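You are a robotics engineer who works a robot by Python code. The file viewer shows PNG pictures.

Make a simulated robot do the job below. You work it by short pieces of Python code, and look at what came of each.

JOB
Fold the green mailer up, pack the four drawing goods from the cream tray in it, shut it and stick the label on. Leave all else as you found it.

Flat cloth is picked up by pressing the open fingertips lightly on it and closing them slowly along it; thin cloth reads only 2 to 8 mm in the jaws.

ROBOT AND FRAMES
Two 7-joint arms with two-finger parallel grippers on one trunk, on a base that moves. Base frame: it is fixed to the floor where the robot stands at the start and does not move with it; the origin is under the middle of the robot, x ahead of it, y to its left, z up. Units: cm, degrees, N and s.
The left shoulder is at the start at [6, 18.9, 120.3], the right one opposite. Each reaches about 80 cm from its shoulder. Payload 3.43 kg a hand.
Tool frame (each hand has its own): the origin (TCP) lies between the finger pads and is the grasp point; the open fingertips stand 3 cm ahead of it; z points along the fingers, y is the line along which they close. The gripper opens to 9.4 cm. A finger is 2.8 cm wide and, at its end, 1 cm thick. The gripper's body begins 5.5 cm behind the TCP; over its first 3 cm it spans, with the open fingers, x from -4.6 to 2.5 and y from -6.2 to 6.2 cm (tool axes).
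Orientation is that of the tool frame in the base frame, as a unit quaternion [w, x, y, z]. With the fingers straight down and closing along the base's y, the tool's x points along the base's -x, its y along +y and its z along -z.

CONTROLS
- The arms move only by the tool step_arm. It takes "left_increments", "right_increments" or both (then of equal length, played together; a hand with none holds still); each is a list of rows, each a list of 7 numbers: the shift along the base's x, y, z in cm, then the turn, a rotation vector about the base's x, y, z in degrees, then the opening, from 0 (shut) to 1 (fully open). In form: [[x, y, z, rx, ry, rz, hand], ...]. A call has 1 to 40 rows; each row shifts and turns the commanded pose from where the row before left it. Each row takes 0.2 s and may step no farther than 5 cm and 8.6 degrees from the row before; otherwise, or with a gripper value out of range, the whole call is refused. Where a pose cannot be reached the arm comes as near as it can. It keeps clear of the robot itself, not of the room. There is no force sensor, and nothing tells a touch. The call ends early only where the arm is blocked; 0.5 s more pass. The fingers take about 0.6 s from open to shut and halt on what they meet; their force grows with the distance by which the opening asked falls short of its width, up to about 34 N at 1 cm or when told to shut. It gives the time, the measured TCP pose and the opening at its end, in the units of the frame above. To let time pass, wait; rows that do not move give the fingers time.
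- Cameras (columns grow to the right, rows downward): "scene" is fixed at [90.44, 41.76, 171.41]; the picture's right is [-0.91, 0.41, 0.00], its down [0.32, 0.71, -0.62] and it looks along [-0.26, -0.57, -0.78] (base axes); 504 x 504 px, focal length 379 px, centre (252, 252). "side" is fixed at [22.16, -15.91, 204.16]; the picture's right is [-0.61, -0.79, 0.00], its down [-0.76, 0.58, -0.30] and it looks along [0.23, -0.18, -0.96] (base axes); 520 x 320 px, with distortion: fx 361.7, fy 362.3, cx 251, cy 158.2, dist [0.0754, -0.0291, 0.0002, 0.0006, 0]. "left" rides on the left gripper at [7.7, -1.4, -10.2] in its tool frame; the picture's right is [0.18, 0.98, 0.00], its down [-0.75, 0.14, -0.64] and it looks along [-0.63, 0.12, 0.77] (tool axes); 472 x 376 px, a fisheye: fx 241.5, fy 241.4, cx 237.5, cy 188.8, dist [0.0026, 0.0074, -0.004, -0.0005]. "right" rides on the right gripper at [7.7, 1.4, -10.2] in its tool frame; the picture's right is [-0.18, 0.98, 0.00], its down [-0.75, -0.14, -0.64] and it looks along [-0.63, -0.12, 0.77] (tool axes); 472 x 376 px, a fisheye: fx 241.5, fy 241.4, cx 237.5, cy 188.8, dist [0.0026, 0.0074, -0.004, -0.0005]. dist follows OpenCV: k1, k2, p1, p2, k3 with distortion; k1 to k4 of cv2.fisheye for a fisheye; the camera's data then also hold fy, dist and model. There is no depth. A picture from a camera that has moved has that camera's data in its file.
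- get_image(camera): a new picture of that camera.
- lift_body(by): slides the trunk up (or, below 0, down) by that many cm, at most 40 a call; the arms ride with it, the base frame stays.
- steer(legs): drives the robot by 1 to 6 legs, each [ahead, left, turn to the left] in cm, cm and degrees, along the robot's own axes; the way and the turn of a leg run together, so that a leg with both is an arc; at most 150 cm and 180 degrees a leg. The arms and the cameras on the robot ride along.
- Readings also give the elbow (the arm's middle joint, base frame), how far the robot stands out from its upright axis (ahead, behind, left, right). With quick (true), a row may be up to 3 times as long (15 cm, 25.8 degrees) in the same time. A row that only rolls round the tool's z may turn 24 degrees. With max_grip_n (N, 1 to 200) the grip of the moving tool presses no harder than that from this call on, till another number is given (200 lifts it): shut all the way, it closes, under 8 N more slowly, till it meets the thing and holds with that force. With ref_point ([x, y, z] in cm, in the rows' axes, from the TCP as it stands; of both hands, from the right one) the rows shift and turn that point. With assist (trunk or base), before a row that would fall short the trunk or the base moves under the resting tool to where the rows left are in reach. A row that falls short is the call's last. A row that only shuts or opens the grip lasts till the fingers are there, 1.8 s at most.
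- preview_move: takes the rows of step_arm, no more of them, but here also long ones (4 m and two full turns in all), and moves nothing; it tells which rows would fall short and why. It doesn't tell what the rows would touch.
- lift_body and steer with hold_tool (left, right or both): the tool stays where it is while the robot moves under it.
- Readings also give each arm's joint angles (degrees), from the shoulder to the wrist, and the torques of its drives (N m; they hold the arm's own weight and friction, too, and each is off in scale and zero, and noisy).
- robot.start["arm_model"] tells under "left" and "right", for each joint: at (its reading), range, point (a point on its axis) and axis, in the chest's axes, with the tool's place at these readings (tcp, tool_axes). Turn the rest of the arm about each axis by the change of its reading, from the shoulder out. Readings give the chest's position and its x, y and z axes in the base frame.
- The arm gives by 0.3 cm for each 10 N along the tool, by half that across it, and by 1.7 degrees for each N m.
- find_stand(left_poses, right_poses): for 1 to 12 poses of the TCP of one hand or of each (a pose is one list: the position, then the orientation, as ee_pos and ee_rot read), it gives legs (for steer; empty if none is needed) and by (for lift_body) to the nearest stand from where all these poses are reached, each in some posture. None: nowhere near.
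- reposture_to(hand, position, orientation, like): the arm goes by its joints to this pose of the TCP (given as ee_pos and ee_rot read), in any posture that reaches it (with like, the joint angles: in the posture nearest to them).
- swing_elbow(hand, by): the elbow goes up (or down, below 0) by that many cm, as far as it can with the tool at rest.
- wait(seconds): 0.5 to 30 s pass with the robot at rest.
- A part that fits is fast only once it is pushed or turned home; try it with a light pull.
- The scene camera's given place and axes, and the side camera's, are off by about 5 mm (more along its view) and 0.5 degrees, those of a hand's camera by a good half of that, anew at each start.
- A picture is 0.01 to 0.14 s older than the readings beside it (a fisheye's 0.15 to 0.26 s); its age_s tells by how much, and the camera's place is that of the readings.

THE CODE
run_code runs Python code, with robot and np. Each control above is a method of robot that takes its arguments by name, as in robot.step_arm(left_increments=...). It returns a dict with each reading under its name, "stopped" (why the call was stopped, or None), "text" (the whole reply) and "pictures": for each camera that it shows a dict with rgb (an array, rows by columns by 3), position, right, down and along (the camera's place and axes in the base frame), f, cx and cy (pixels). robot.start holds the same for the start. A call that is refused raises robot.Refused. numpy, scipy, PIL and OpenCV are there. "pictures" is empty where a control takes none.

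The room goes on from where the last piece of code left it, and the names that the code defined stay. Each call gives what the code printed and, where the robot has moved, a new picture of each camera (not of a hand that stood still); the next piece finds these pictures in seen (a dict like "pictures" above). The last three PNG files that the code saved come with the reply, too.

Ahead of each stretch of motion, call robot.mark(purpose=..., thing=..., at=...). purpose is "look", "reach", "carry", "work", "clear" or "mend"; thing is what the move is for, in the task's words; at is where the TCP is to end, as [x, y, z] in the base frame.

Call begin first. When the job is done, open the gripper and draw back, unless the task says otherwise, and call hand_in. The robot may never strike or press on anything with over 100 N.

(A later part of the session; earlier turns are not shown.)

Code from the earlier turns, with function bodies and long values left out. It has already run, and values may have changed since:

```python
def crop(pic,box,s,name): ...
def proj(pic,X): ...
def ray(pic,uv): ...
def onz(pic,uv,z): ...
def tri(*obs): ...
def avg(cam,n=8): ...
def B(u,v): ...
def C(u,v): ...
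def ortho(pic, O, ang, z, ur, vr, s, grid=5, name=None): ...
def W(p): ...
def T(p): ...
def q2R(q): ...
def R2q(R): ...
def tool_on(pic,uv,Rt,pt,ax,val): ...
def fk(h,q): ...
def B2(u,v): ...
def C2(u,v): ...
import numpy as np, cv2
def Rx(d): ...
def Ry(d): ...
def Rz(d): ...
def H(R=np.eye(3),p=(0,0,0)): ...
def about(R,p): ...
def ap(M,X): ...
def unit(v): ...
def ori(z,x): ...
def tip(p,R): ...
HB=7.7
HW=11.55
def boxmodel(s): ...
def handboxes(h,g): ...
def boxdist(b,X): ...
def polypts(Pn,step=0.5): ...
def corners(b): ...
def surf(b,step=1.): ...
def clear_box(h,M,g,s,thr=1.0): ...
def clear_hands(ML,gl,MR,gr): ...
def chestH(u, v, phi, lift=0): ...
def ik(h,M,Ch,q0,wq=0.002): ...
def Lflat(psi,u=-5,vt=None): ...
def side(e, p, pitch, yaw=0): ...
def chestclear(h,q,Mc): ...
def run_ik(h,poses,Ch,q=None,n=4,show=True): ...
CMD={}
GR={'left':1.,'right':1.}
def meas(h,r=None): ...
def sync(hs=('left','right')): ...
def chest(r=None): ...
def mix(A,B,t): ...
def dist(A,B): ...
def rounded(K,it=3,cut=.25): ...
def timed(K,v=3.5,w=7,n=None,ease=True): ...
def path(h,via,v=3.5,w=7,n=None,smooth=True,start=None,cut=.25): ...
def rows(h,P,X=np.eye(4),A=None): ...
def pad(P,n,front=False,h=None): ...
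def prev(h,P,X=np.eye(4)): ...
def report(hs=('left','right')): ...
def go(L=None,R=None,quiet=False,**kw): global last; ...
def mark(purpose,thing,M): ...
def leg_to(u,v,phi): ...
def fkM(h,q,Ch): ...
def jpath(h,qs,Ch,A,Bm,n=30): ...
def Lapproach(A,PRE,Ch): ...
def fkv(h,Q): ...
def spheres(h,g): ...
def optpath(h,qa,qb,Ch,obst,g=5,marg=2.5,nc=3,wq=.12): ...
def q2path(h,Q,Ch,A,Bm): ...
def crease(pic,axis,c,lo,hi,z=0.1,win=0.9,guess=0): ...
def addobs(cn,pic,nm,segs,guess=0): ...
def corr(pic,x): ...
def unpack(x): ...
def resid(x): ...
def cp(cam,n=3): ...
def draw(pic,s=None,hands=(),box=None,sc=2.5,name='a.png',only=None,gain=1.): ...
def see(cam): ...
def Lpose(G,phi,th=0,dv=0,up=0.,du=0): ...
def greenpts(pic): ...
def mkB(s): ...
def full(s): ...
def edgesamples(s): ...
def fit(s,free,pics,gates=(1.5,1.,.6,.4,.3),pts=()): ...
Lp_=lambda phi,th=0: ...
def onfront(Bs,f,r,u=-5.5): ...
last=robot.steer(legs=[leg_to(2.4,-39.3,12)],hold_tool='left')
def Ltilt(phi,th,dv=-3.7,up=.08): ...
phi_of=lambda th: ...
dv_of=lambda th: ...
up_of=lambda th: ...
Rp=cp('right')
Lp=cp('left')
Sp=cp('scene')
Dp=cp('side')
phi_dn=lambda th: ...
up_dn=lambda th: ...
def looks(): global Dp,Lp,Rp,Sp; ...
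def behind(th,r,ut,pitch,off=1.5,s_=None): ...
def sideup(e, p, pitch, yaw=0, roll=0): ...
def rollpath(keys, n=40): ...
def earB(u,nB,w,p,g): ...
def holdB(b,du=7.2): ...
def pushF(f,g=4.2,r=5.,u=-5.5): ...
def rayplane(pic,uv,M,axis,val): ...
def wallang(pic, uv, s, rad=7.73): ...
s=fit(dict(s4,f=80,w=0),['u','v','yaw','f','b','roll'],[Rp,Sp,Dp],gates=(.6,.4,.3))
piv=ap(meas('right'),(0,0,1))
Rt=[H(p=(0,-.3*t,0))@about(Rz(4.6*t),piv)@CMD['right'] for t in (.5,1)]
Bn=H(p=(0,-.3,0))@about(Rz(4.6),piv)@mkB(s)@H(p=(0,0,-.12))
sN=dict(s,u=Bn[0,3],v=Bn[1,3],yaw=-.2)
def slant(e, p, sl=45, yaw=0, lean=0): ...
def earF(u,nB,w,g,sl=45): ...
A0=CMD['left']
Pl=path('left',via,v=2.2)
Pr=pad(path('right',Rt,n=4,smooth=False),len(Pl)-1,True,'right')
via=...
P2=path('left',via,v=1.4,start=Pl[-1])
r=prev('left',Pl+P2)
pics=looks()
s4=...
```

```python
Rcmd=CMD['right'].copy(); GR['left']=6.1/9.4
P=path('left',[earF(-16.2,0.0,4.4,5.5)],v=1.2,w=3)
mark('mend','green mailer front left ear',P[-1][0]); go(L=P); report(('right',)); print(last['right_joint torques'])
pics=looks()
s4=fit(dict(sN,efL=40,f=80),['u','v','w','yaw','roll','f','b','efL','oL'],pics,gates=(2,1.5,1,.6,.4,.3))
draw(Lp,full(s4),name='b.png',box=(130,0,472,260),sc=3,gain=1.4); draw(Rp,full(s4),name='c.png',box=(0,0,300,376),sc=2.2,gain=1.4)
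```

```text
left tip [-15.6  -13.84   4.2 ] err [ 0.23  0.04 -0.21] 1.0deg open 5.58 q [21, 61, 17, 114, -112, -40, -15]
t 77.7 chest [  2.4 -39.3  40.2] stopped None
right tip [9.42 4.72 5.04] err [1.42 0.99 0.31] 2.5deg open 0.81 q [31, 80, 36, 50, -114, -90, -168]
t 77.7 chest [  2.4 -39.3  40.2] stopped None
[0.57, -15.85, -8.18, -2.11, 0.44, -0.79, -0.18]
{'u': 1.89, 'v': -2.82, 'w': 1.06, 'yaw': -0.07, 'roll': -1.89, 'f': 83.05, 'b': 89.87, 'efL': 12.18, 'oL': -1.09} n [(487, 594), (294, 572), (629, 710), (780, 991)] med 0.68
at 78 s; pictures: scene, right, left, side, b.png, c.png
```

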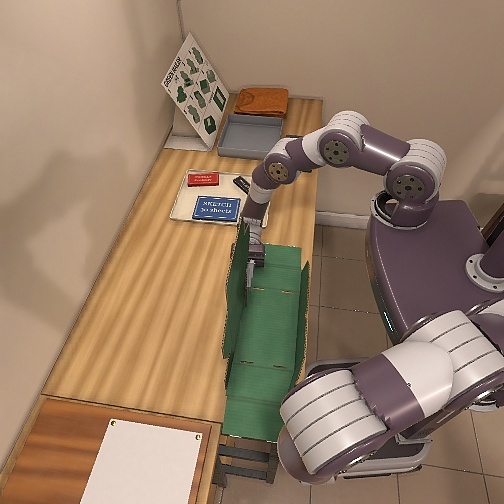

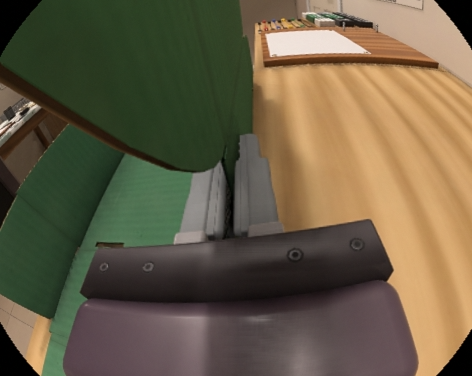

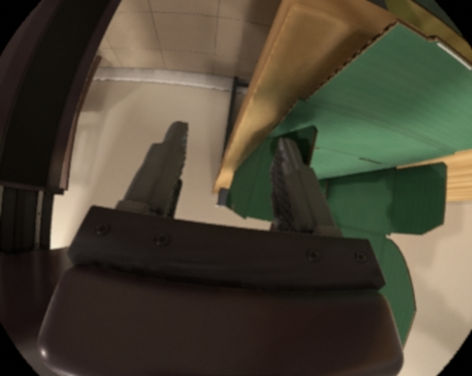

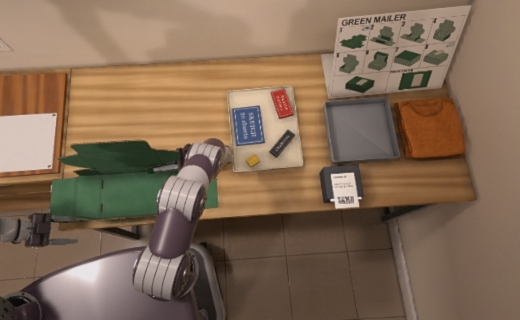

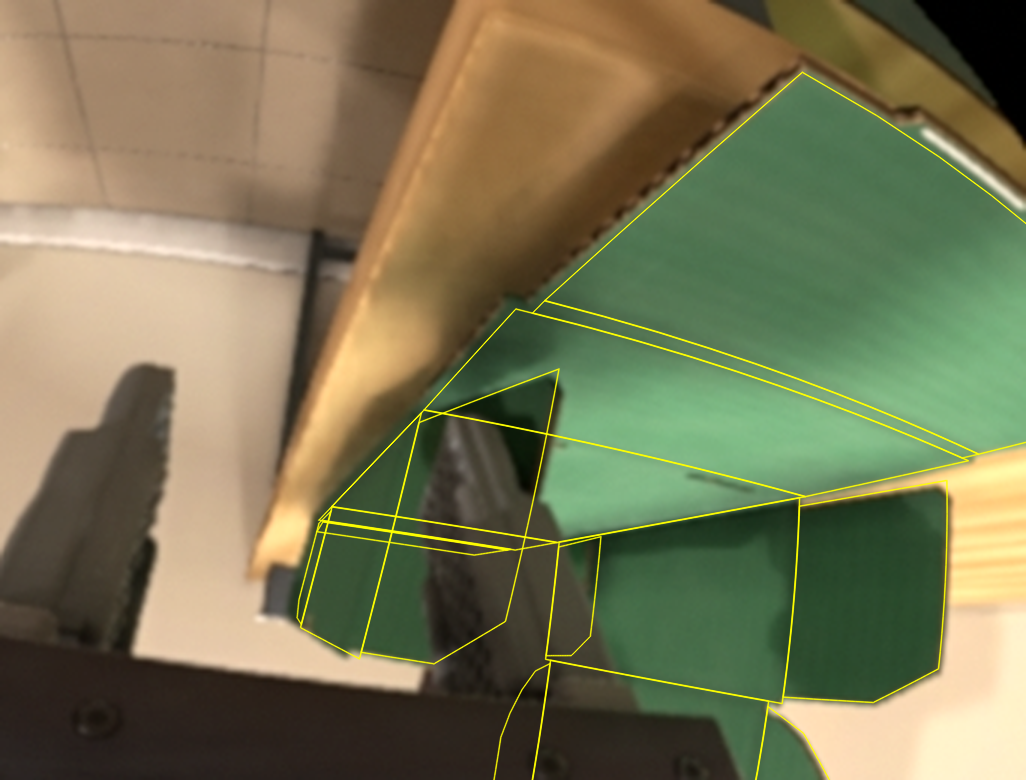

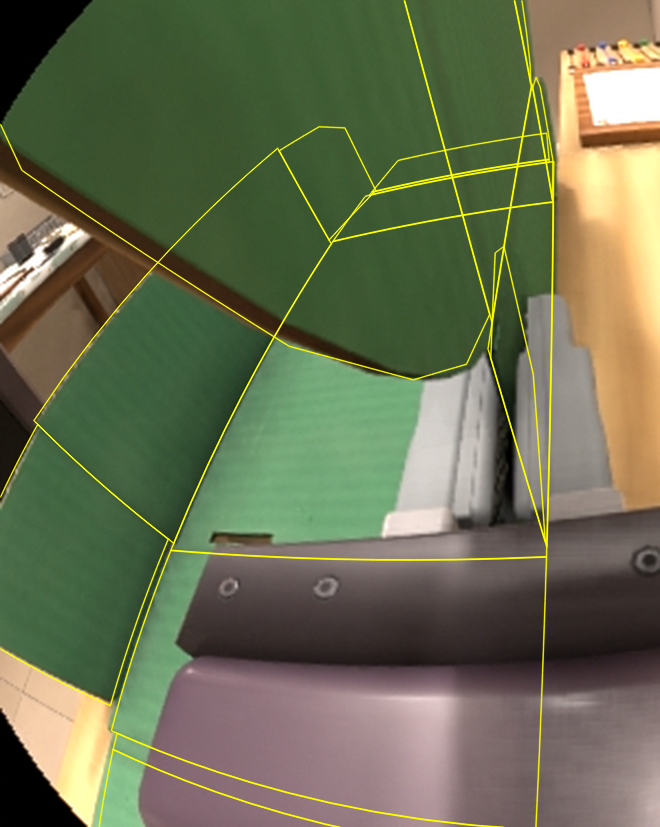

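```python
sync(); s=dict(s4)
Bcur=mkB(s); sN=dict(s,u=1.0,v=-3.5,w=0,roll=0,yaw=0,oL=0,f=70,efL=10,b=88)
Bn=mkB(sN)@H(p=(0,0,-.12))
Rt=mkB(sN)@about(Rx(-1.5),(0,HB,0))@np.linalg.inv(Bcur)@CMD['right']
print(ap(Rt,(0,0,3)).round(2),ap(Rcmd,(0,0,3)).round(2),dist(Rt,Rcmd))
def earV(u,nB,w,g,sl=10,tilt=12):
    # B = rear finger; its inner-face tip centre is put at (u, -HB+nB, w)
    R_=Rx(tilt)@slant(-1,(0,0,0),sl)[:3,:3]; c=np.array([u,-HB+nB,w])-R_[:,1]*g/2
    return (Bn@tip(c,R_),g/9.4)
print(earV(0,0,0,0)[0][:3,:3].round(2))
via=[(H(p=(-2,-1.6,0))@CMD['left'],.35),earV(-18.2,-3.6,2.6,.5,20,10),earV(-18.2,-2.6,1.7,0)]
Pl=path('left',via,v=1.6,w=6); Pr=pad(path('right',[Rt],n=4),6,True,'right')
for M,g in Pl: print(ap(M,(0,0,3)).round(1),round(g*9.4,1),clear_box('left',M,g*9.4,full(sN),.6))
def arc(al,d,w=1.7,g=0,tilt=12):  # leading outer corner of B on the ear
    a_=np.radians(al); return earV(-HW-d*np.cos(a_)-1.4-.35*np.sin(a_),d*np.sin(a_)-1-.35*np.cos(a_)-.15,w,g,10,tilt)
P2=path('left',[arc(5,5.4),arc(20,5.2),arc(35,4.9),arc(50,4.6)],v=1.0,start=Pl[-1])
r=prev('left',Pl+P2); b_=prev('right',Pr)
```

```text
[8.38 4.17 4.61] [8.   3.7  4.75] (np.float64(0.5872451639026008), np.float64(2.380368187450132))
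[[-0.98  0.    0.17]
 [ 0.04  0.98  0.2 ]
 [-0.17  0.21 -0.96]]
[-16.2 -14.3   4.2] 4.9 [('f+', 'efL', -0.5), ('F+', 'efL', 0.6)]
[-17.2 -15.1   4. ] 3.4 [('f+', 'efL', 0.4)]
[-17.4 -15.3   3.7] 2.6 []
[-17.4 -15.2   3.3] 1.9 []
[-17.3 -15.1   3. ] 1.4 []
[-17.2 -14.9   2.7] 0.9 []
[-17.2 -14.6   2.3] 0.4 []
[-17.2 -14.    1.9] 0.1 []
[-17.2 -13.7   1.7] 0.0 []
left 16 every row is in reach
right 6 every row is in reach
at 78 s; pictures: scene, side
```

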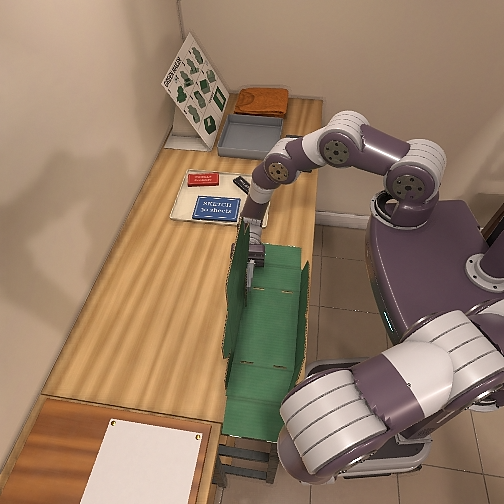

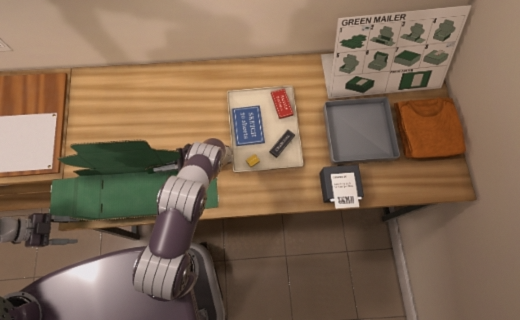

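```python
mark('mend','green mailer front left ear',Pl[-1][0]); go(L=Pl,R=Pr,quiet=True)
mark('work','green mailer front left ear',P2[-1][0]); go(L=P2); report(('right',))
pics=looks()
s4=fit(dict(sN,efL=50,f=85),['u','v','w','yaw','roll','f','b','efL'],pics,gates=(2,1.5,1,.6,.4,.3))
draw(Lp,full(s4),name='b.png',box=(130,0,472,260),sc=3,gain=1.4); draw(Rp,full(s4),name='c.png',box=(0,0,300,376),sc=2.2,gain=1.4)
```

```text
left tip [-15.08  -8.97   1.71] err [0.   0.01 0.01] 0.4deg open 0.03 q [-6, 32, 52, 105, -30, -23, -67]
t 81.7 chest [  2.6 -39.3  40.1] stopped None
right tip [8.31 4.33 4.68] err [-0.07  0.18  0.06] 0.6deg open 0.81 q [30, 78, 38, 51, -114, -88, -168]
t 81.7 chest [  2.6 -39.3  40.1] stopped None
{'u': 1.25, 'v': -3.27, 'w': 0.32, 'yaw': 0.61, 'roll': -0.2, 'f': 88.02, 'b': 89.47, 'efL': 38.81} n [(478, 639), (283, 608), (647, 727), (650, 818)] med 0.66
at 82 s; pictures: scene, right, left, side, b.png, c.png
```

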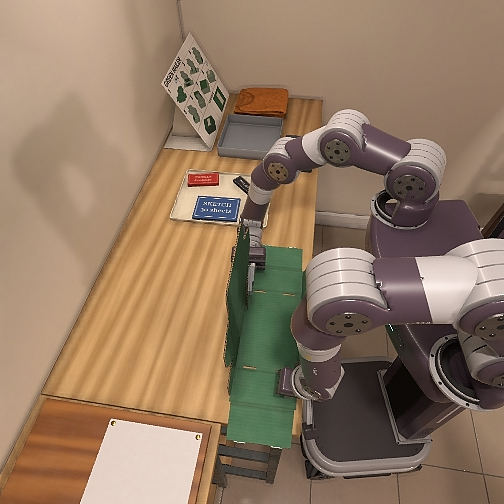

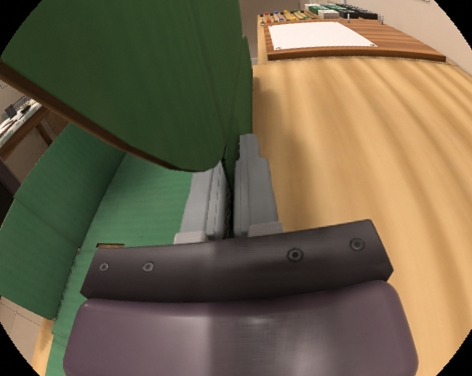

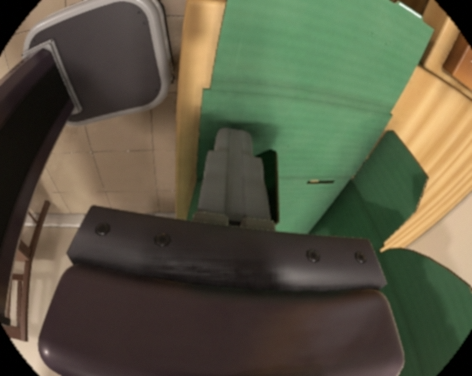

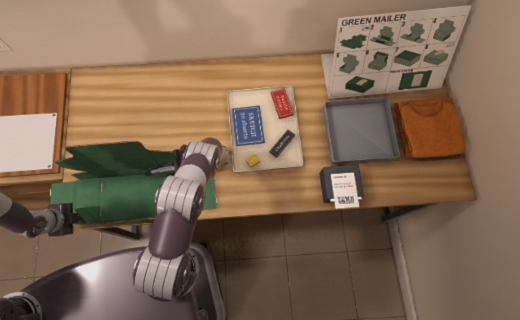

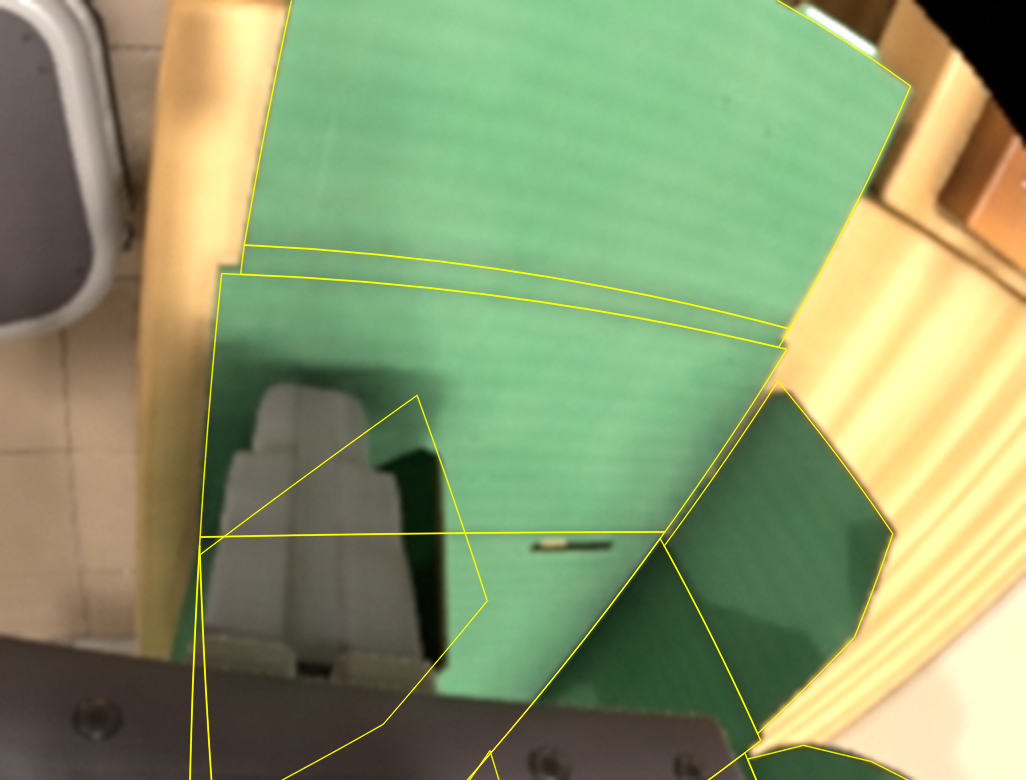

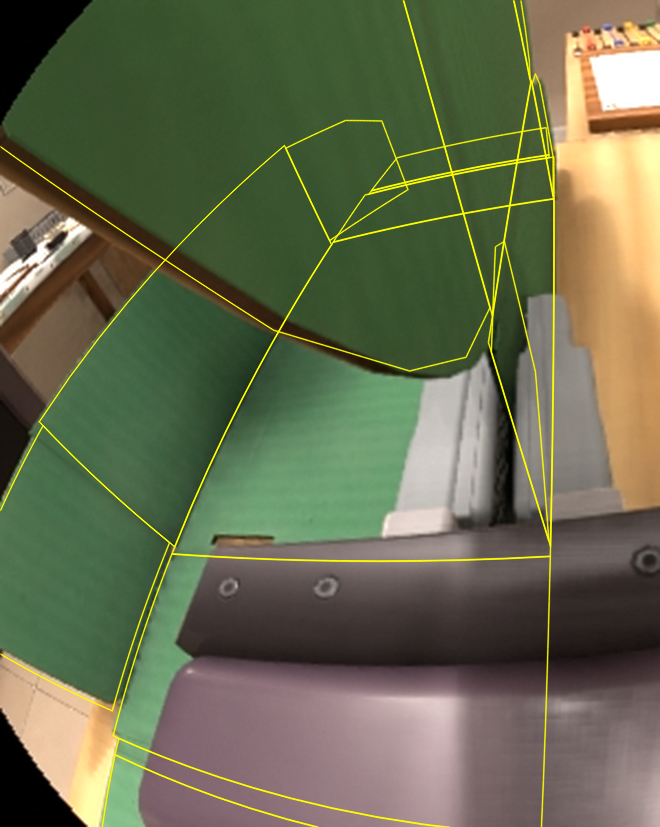

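```python
sN.update(u=1.15,v=-3.35,yaw=.3); Bn=mkB(sN)@H(p=(0,0,-.12))
via=[arc(62,4.3,1.9,1.5),arc(75,4.0,2.2,4.5,11),arc(88,3.8,2.4,6.3,10),earV(-11.6,2.5,2.5,6.3,10,9)]
P=path('left',via,v=.9,w=5)
print([(round(g*9.4,1),[c for c in clear_box('left',M,g*9.4,full({**sN,'f':75,'efL':100}),.7) if c[1]!='efL']) for M,g in P])
mark('work','green mailer front left ear',P[-1][0]); go(L=P); report(('right',))
pics=looks()
s4=dict(sN,efL=112,f=75)
draw(Lp,full(s4),name='b.png',box=(100,0,472,260),sc=3,gain=1.4)
```

```text
[(np.float64(0.5), []), (np.float64(1.7), []), (np.float64(3.2), []), (np.float64(4.6), []), (np.float64(5.8), []), (np.float64(6.3), []), (np.float64(6.3), []), (np.float64(6.3), [])]
left tip [-10.28 -11.62   2.15] err [0.13 0.02 0.14] 0.2deg open 6.29 q [-19, 30, 54, 108, -22, -24, -62]
t 83.7 chest [  2.6 -39.3  40.1] stopped None
right tip [8.31 4.3  4.68] err [-0.07  0.16  0.06] 0.7deg open 0.81 q [30, 78, 37, 51, -114, -88, -167]
t 83.7 chest [  2.6 -39.3  40.1] stopped None
at 84 s; pictures: scene, left, side, b.png
```

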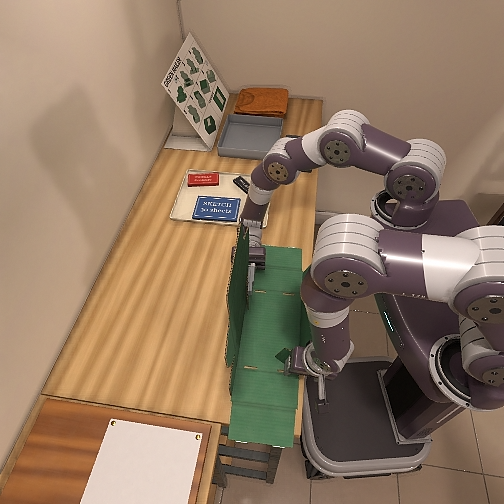

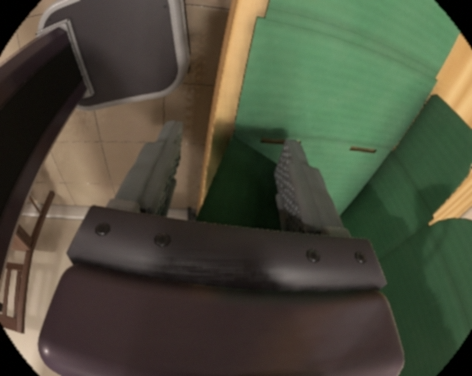

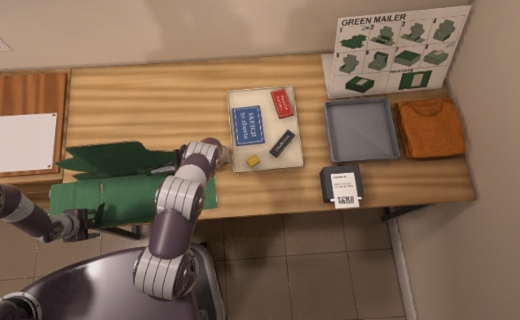

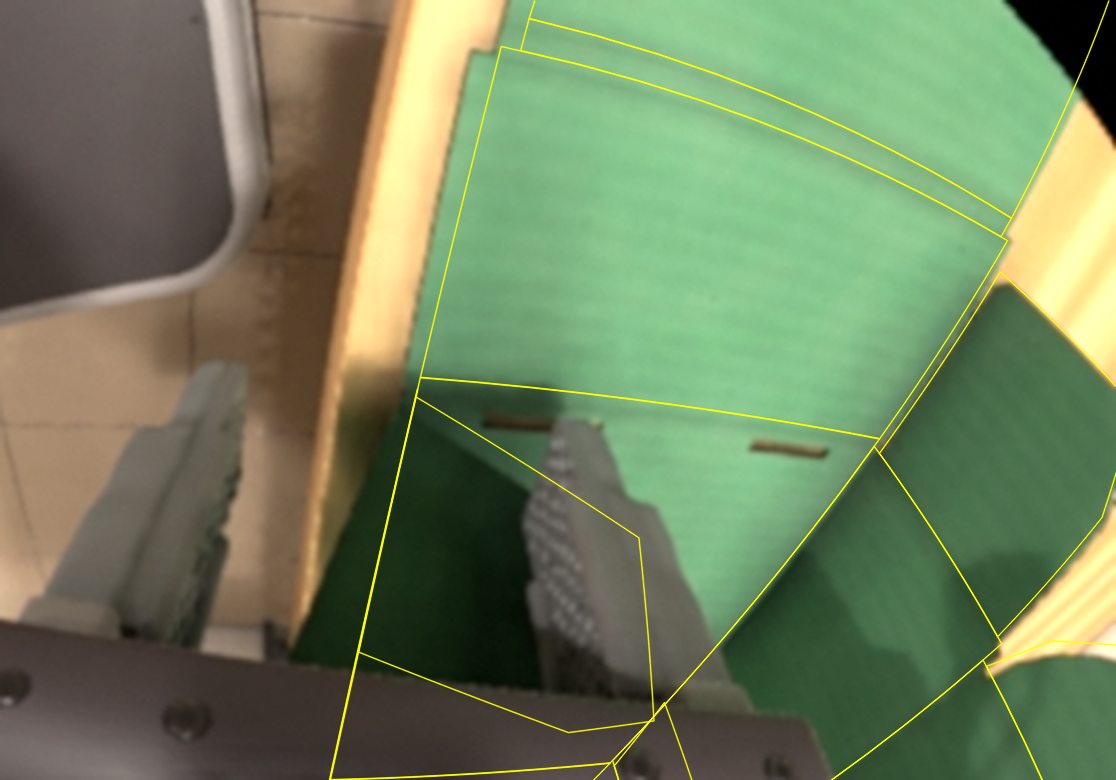

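```python
sN.update(v=-3.5); Bn=mkB(sN)@H(p=(0,0,-.12))
P=path('left',[earV(-9.5,2.3,2.4,5.8,10,7),earV(-8.2,1.8,2.3,4.4,10,4),earV(-8,1.2,2.2,2.5,10,1.5),earV(-8,.8,2.2,1.35,10,0)],v=.9,w=4,n=10)
print([[c for c in clear_box('left',M,g*9.4,full({**sN,'f':80,'efL':160}),.7) if c[0][0] not in 'fF' or c[1] in('table','base')] for M,g in P])
go(L=P+[P[-1]]); report(('right',))
Lq=cp('left'); draw(Lq,None,name='a.png',box=(100,0,400,260),sc=2.5,gain=1.6)
P=path('left',[earV(-8.6,2.2,2.4,5.5,10,4),earV(-12,2.8,2.8,6.3,15,4),earV(-17,3.2,3.5,6,25,2)],v=1.6,w=6)
mark('clear','green mailer front left ear',P[-1][0]); go(L=P)
pics=looks()
s4=fit(dict(sN,efL=85,f=70),['u','v','yaw','f','b','efL'],pics,gates=(2,1.5,1,.6,.4,.3))
draw(Lp,full(s4),name='b.png',box=(100,0,472,260),sc=3,gain=1.4); draw(Sp,full(s4),name='c.png',box=(200,230,340,460),sc=4)
```

```text
[[], [], [], [], [], [], [], [], [], []]
left tip [ -6.72 -10.93   2.31] err [0.09 0.08 0.11] 0.6deg open 1.22 q [-25, 42, 34, 112, -45, -14, -32]
t 86.3 chest [  2.7 -39.3  40.1] stopped None
right tip [8.43 4.11 4.68] err [ 0.04 -0.04  0.06] 0.4deg open 0.81 q [30, 78, 38, 52, -114, -88, -167]
t 86.3 chest [  2.7 -39.3  40.1] stopped None
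left tip [-15.71 -11.13   3.46] err [ 0.08 -0.12  0.06] 0.4deg open 5.97 q [7, 49, 24, 117, -83, -25, -29]
t 88.3 chest [  2.6 -39.3  40.1] stopped None
{'u': 1.03, 'v': -3.53, 'yaw': 0.75, 'f': 70.68, 'b': 88.46, 'efL': 115.24} n [(436, 637), (301, 630), (636, 716), (688, 880)] med 0.71
at 88 s; pictures: scene, left, side, a.png, b.png, c.png
```

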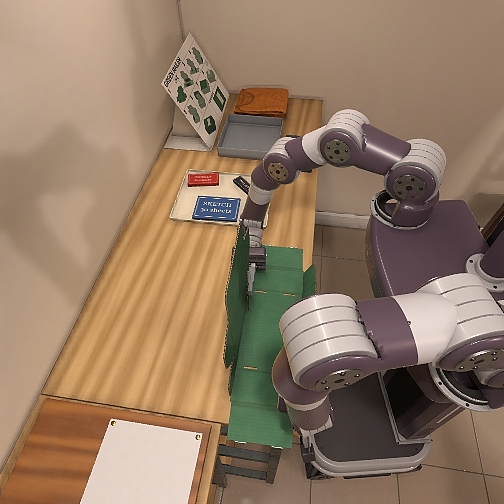

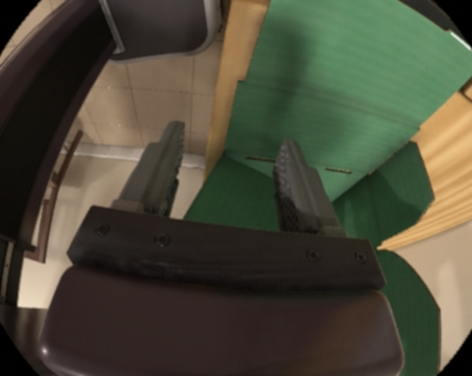

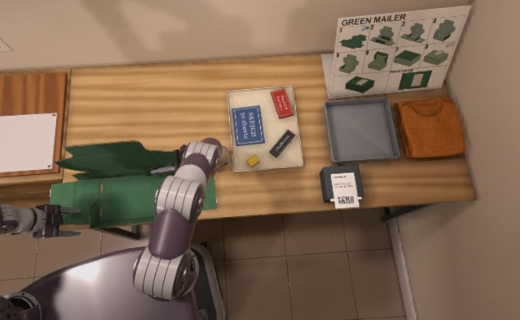

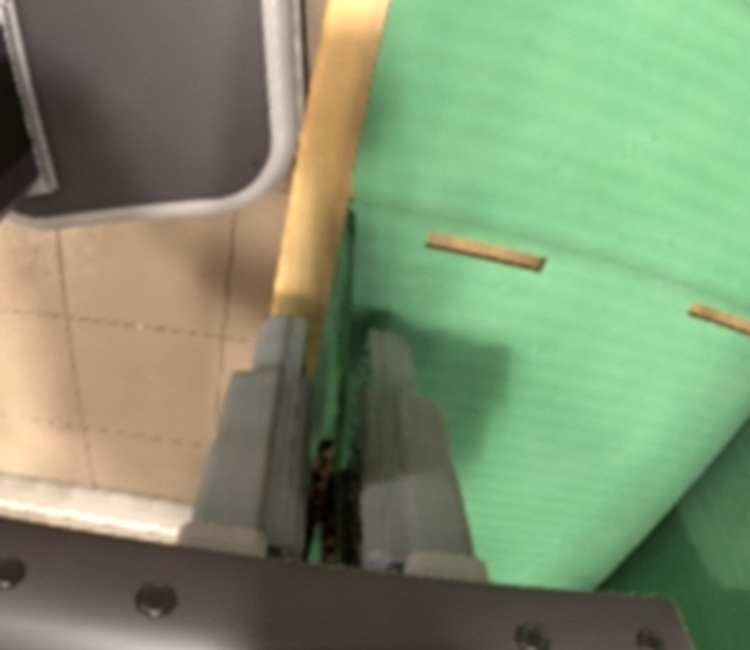

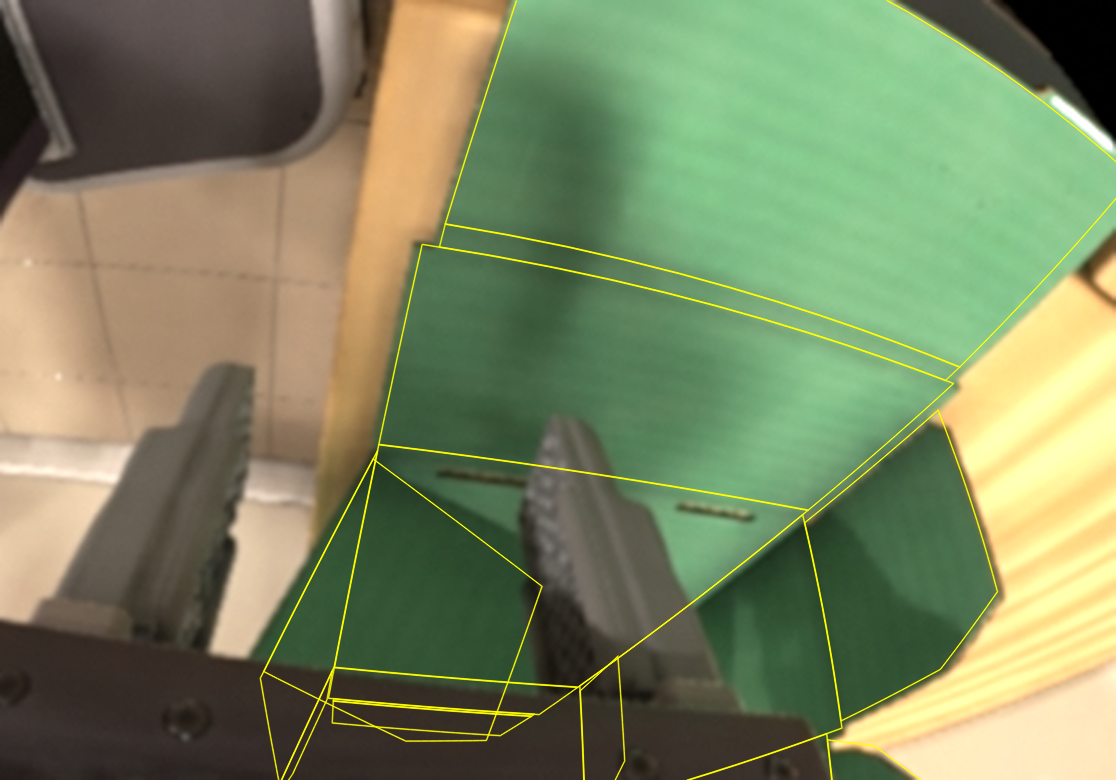

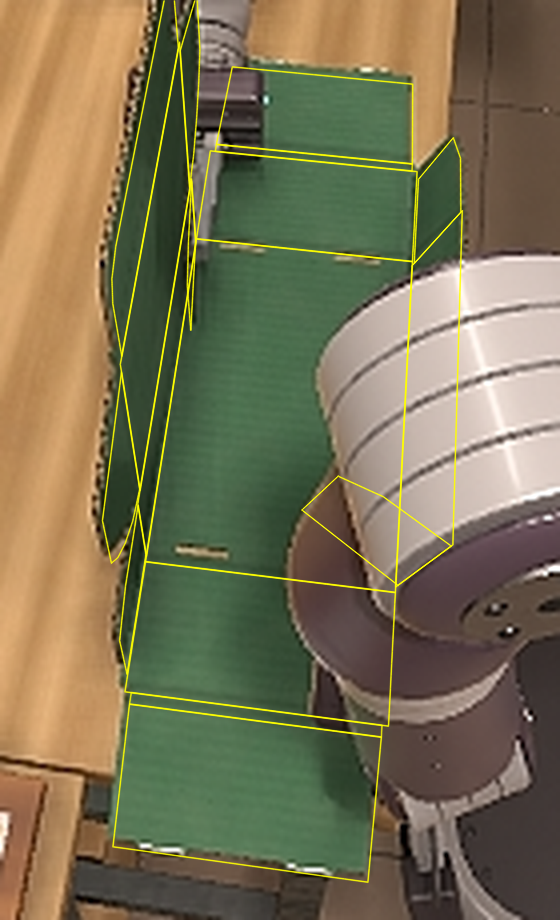

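```python
def earang(pic,uvs,s,which):
    M=boxmodel(full(s))['front' if which[1]=='f' else 'back'][0]; e=1 if which[2]=='R' else -1; sg=-1 if which[1]=='f' else 1; out=[]
    for uv,r_ in uvs:
        p=rayplane(pic,uv,M,1,sg*(HB+r_)); out.append((round(float(np.degrees(np.arctan2(p[2],e*p[0]-HW))%360),1),round(float(np.hypot(p[2],e*p[0]-HW)),1)))
    return out
s=dict(s4,efL=104)
Lq=cp('left',6); draw(Lq,full(s),name='a.png',box=(170,120,330,240),sc=7,gain=2,only=['efL','base'])
print(earang(Lq,[(np.array([520,520])/3+[100,0],.33),(np.array([450,485])/3+[100,0],.33)],s,'efL'))
Dq=cp('side',6); draw(Dq,full(s),name='b.png',box=(50,170,150,240),sc=9,gain=1.5,only=['efL'])
```

```text
[(88.9, 4.8), (82.9, 2.5)]
at 88 s; pictures: a.png, b.png
```

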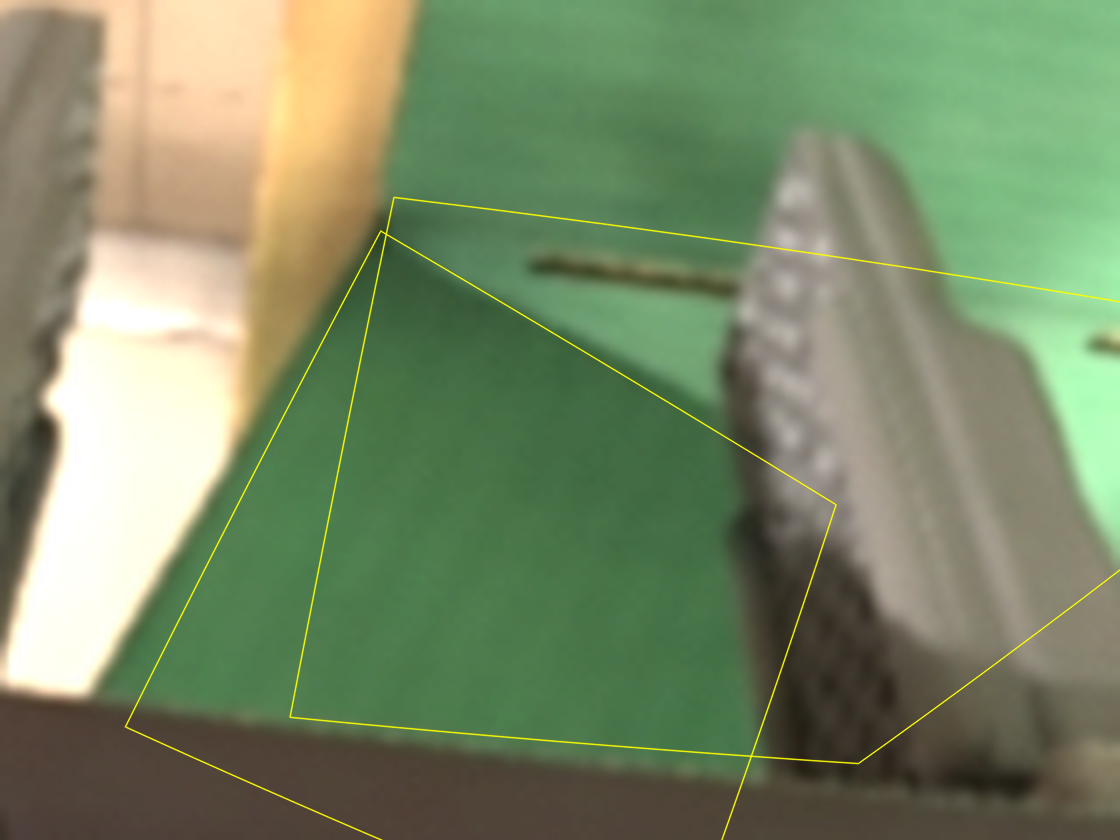

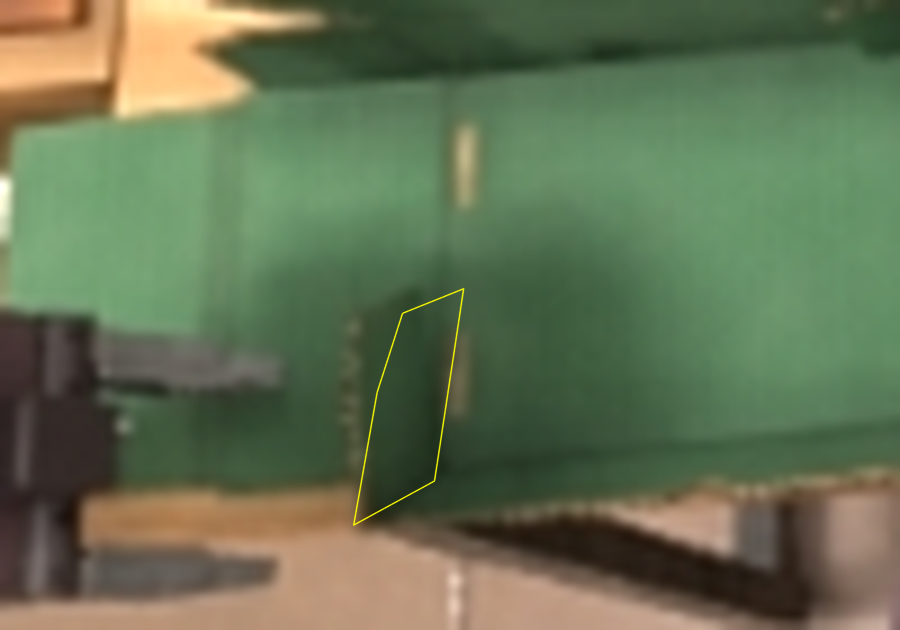

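```python
s.update(efL=89,f=69.5,u=1.05,v=-3.5,yaw=.5,w=0,roll=0); Bn=mkB(s)@H(p=(0,0,-.12))
def eB(u,n,w,yaw=0,sl=45,g=0): return (Bn@slant(-1,(u,HB+n,w),sl,yaw),g/9.4)
print(eB(0,0,0,45)[0][:3,:3].round(2))
```

```text
[[-0.5  -0.71  0.5 ]
 [-0.5   0.7   0.5 ]
 [-0.71  0.   -0.71]]
at 88 s; pictures: none, as the robot has not moved
```

```python
Pa=path('left',[eB(-21.8,-5,3.4,0,42,1.5),eB(-22,2.6,3.0,0,45,0),eB(-17.2,2.3,2.7)],v=3,w=7,cut=.3)
Pb=path('left',[eB(-17,-1.5,2.6),eB(-16,-3.5,2.8,10),eB(-14.2,-4.6,3.2,22)],v=1.2,w=5,start=Pa[-1])
Pc=path('left',[eB(-12,-4.8,3.8,35),eB(-9.5,-4.2,4.4,45),eB(-7.5,-2.8,4.6,45),eB(-7,-1.8,4.6,45)],v=1.1,w=5,start=Pb[-1])
sb=dict(s,b=85.5)
print([clear_box('left',M,g*9.4,full(sb),.6) for M,g in Pa])
print([[c for c in clear_box('left',M,g*9.4,full({**sb,'ebL':90}),.8) if c[1]!='ebL' or c[0][0] not in 'fF'] for M,g in Pb+Pc])
Rl=Bn@about(Rx(-3),(0,HB,.1))@np.linalg.inv(Bn)@CMD['right']; Rup=CMD['right'].copy()
r=prev('left',Pa+Pb+Pc)
if 'every row' in r['text']:
    mark('reach','green mailer back left ear',Pa[-1][0]); go(L=Pa,R=path('right',[Rl],n=4),quiet=True)
    mark('work','green mailer back left ear',Pb[-1][0]); go(L=Pb); report(('right',))
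    pics=looks()
    s4=fit(dict(sb,ebL=65,yaw=3,v=-4),['u','v','w','yaw','pitch','f','b','ebL'],pics,gates=(2,1.5,1,.6,.4,.3))
    draw(Lp,full(s4),name='b.png',box=(100,0,472,260),sc=3,gain=1.4)
```

```text
[[], [], [], [], [], [], [], [], [('F-', 'ebL', 0.4)]]
[[], [], [], [], [], [], [], [], [], [], [], [], [], [('body', 'efL', 0.6)], [('body', 'efL', 0.1)], [('body', 'efL', 0.4)], [('body', 'efL', 0.6)], [], []]
left 28 every row is in reach
left tip [-13.21  -0.7    3.35] err [-0.04 -0.09  0.15] 0.4deg open 0.01 q [9, 64, 13, 106, -84, -45, -6]
t 92.5 chest [  2.6 -39.3  40.1] stopped None
right tip [8.58 4.45 4.77] err [0.19 0.09 0.15] 0.9deg open 0.81 q [30, 80, 36, 51, -114, -89, -163]
t 92.5 chest [  2.6 -39.3  40.1] stopped None
{'u': 1.37, 'v': -3.76, 'w': 0.16, 'yaw': 1.47, 'pitch': -0.4, 'f': 71.83, 'b': 84.8, 'ebL': 71.11} n [(439, 597), (287, 633), (652, 712), (704, 737)] med 0.63
at 93 s; pictures: scene, right, left, side, b.png
```

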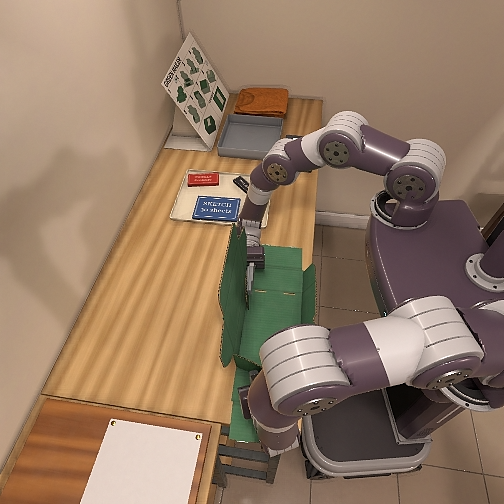

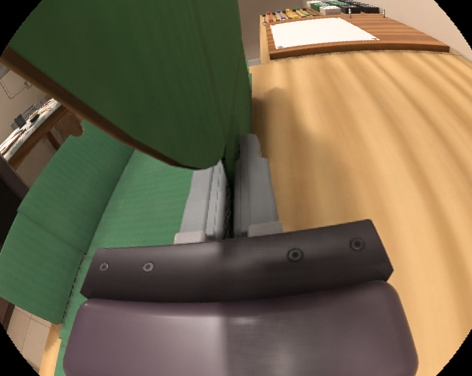

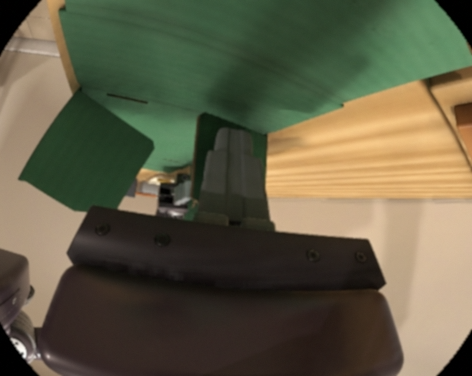

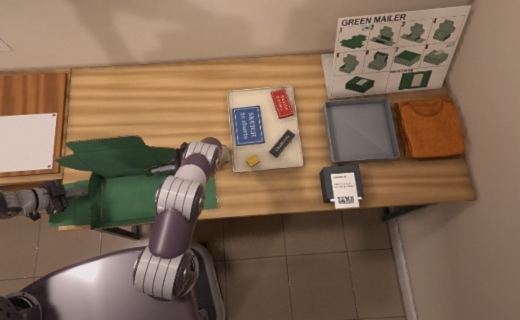

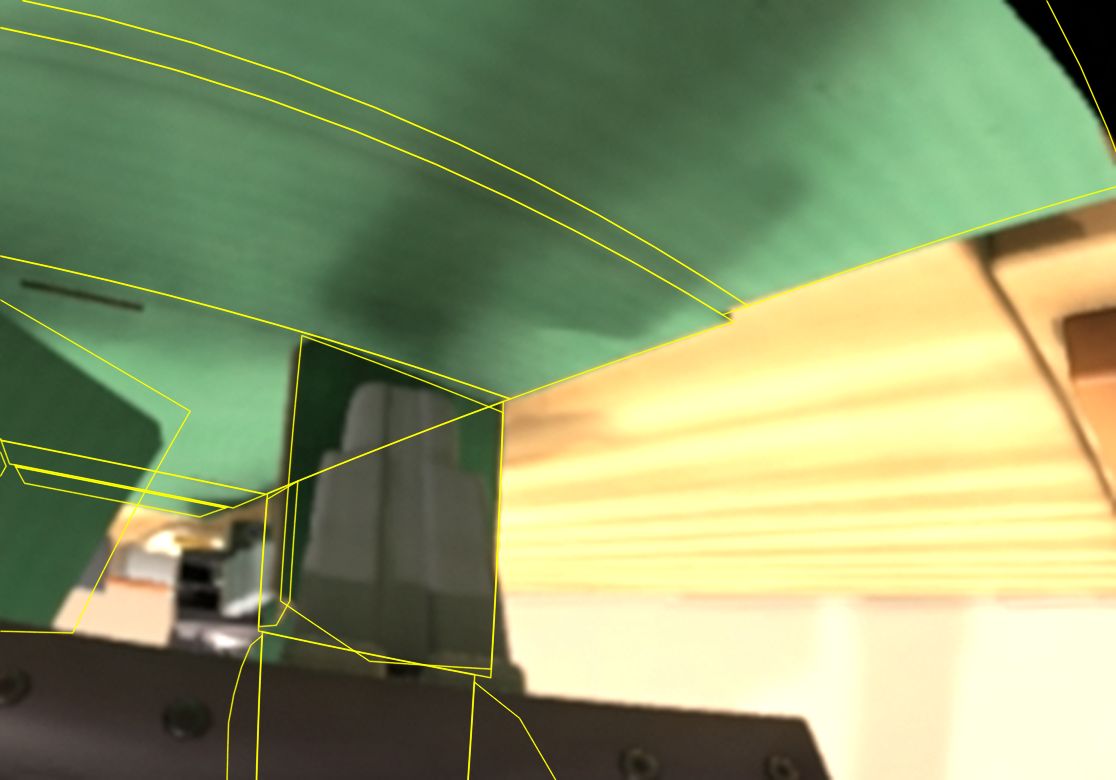

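```python
s.update(u=1.25,v=-3.6,yaw=.9,b=85); Bn=mkB(s)@H(p=(0,0,-.12))
Pc=path('left',[eB(-12,-4.4,4.2,34,43),eB(-9.5,-3.8,5.0,44,42),eB(-7.6,-2.6,5.1,45,42),eB(-7,-1.5,5.1,45,42)],v=1.1,w=5)
print([[c for c in clear_box('left',M,g*9.4,full({**s,'ebL':90,'efL':93}),.8) if c[1]!='ebL' or c[0][0] not in 'fF'] for M,g in Pc])
mark('work','green mailer back left ear',Pc[-1][0]); go(L=Pc); report(('right',))
Rq=cp('right'); Lq=cp('left'); draw(Lq,None,name='a.png',box=(100,0,400,260),sc=2.5,gain=1.8)
Pd=path('left',[eB(-8,-3,5.2,45,42),eB(-11.5,-4.4,5.4,40,42),eB(-15.5,-5.5,7,25,35),eB(-15.5,-8,11.5,5,12)],v=2,w=7)
print([[c for c in clear_box('left',M,g*9.4,full({**s,'ebL':90,'efL':93}),.8) if c[1]!='ebL' or c[0][0] not in 'fF'] for M,g in Pd])
mark('reach','green mailer left ears',Pd[-1][0]); go(L=Pd,R=pad(path('right',[Rup],n=4),len(Pd),True,'right'))
pics=looks()
s4=fit(dict(s,ebL=88,efL=92,b=88),['u','v','yaw','f','b','ebL','efL'],pics,gates=(1.5,1,.6,.4,.3))
draw(Lp,full(s4),name='b.png',box=(50,0,422,260),sc=3,gain=1.4); draw(Dp,full(s4),name='c.png',box=(50,160,150,240),sc=8,gain=1.5,only=['efL','ebL'])
```

```text
[[], [], [], [], [], [], [], [], [], [('f+', 'back', 0.6)]]
left tip [-5.81  2.16  5.13] err [ 0.02 -0.23  0.03] 0.5deg open 0.01 q [-12, 55, 20, 114, -38, -49, -8]
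t 94.9 chest [  2.6 -39.3  40.1] stopped None
right tip [8.57 4.52 4.76] err [0.19 0.13 0.14] 0.5deg open 0.81 q [30, 79, 36, 51, -114, -89, -164]
t 94.9 chest [  2.6 -39.3  40.1] stopped None
[[], [], [], [], [], [], [], [], [], [], []]
left tip [-14.24  -4.23  11.71] err [-0.03 -0.01  0.21] 0.5deg open 0.01 q [-8, 46, -4, 128, -126, -16, 39]
right tip [8.38 4.25 4.75] err [0.   0.1  0.13] 0.5deg open 0.81 q [30, 78, 38, 51, -114, -88, -167]
t 97.7 chest [  2.6 -39.3  40.2] stopped None
{'u': 1.25, 'v': -3.48, 'yaw': 0.92, 'f': 69.37, 'b': 88.49, 'ebL': 85.62, 'efL': 91.35} n [(512, 662), (285, 630), (649, 735), (832, 991)] med 0.99
at 98 s; pictures: scene, right, left, side, a.png, b.png, c.png
```

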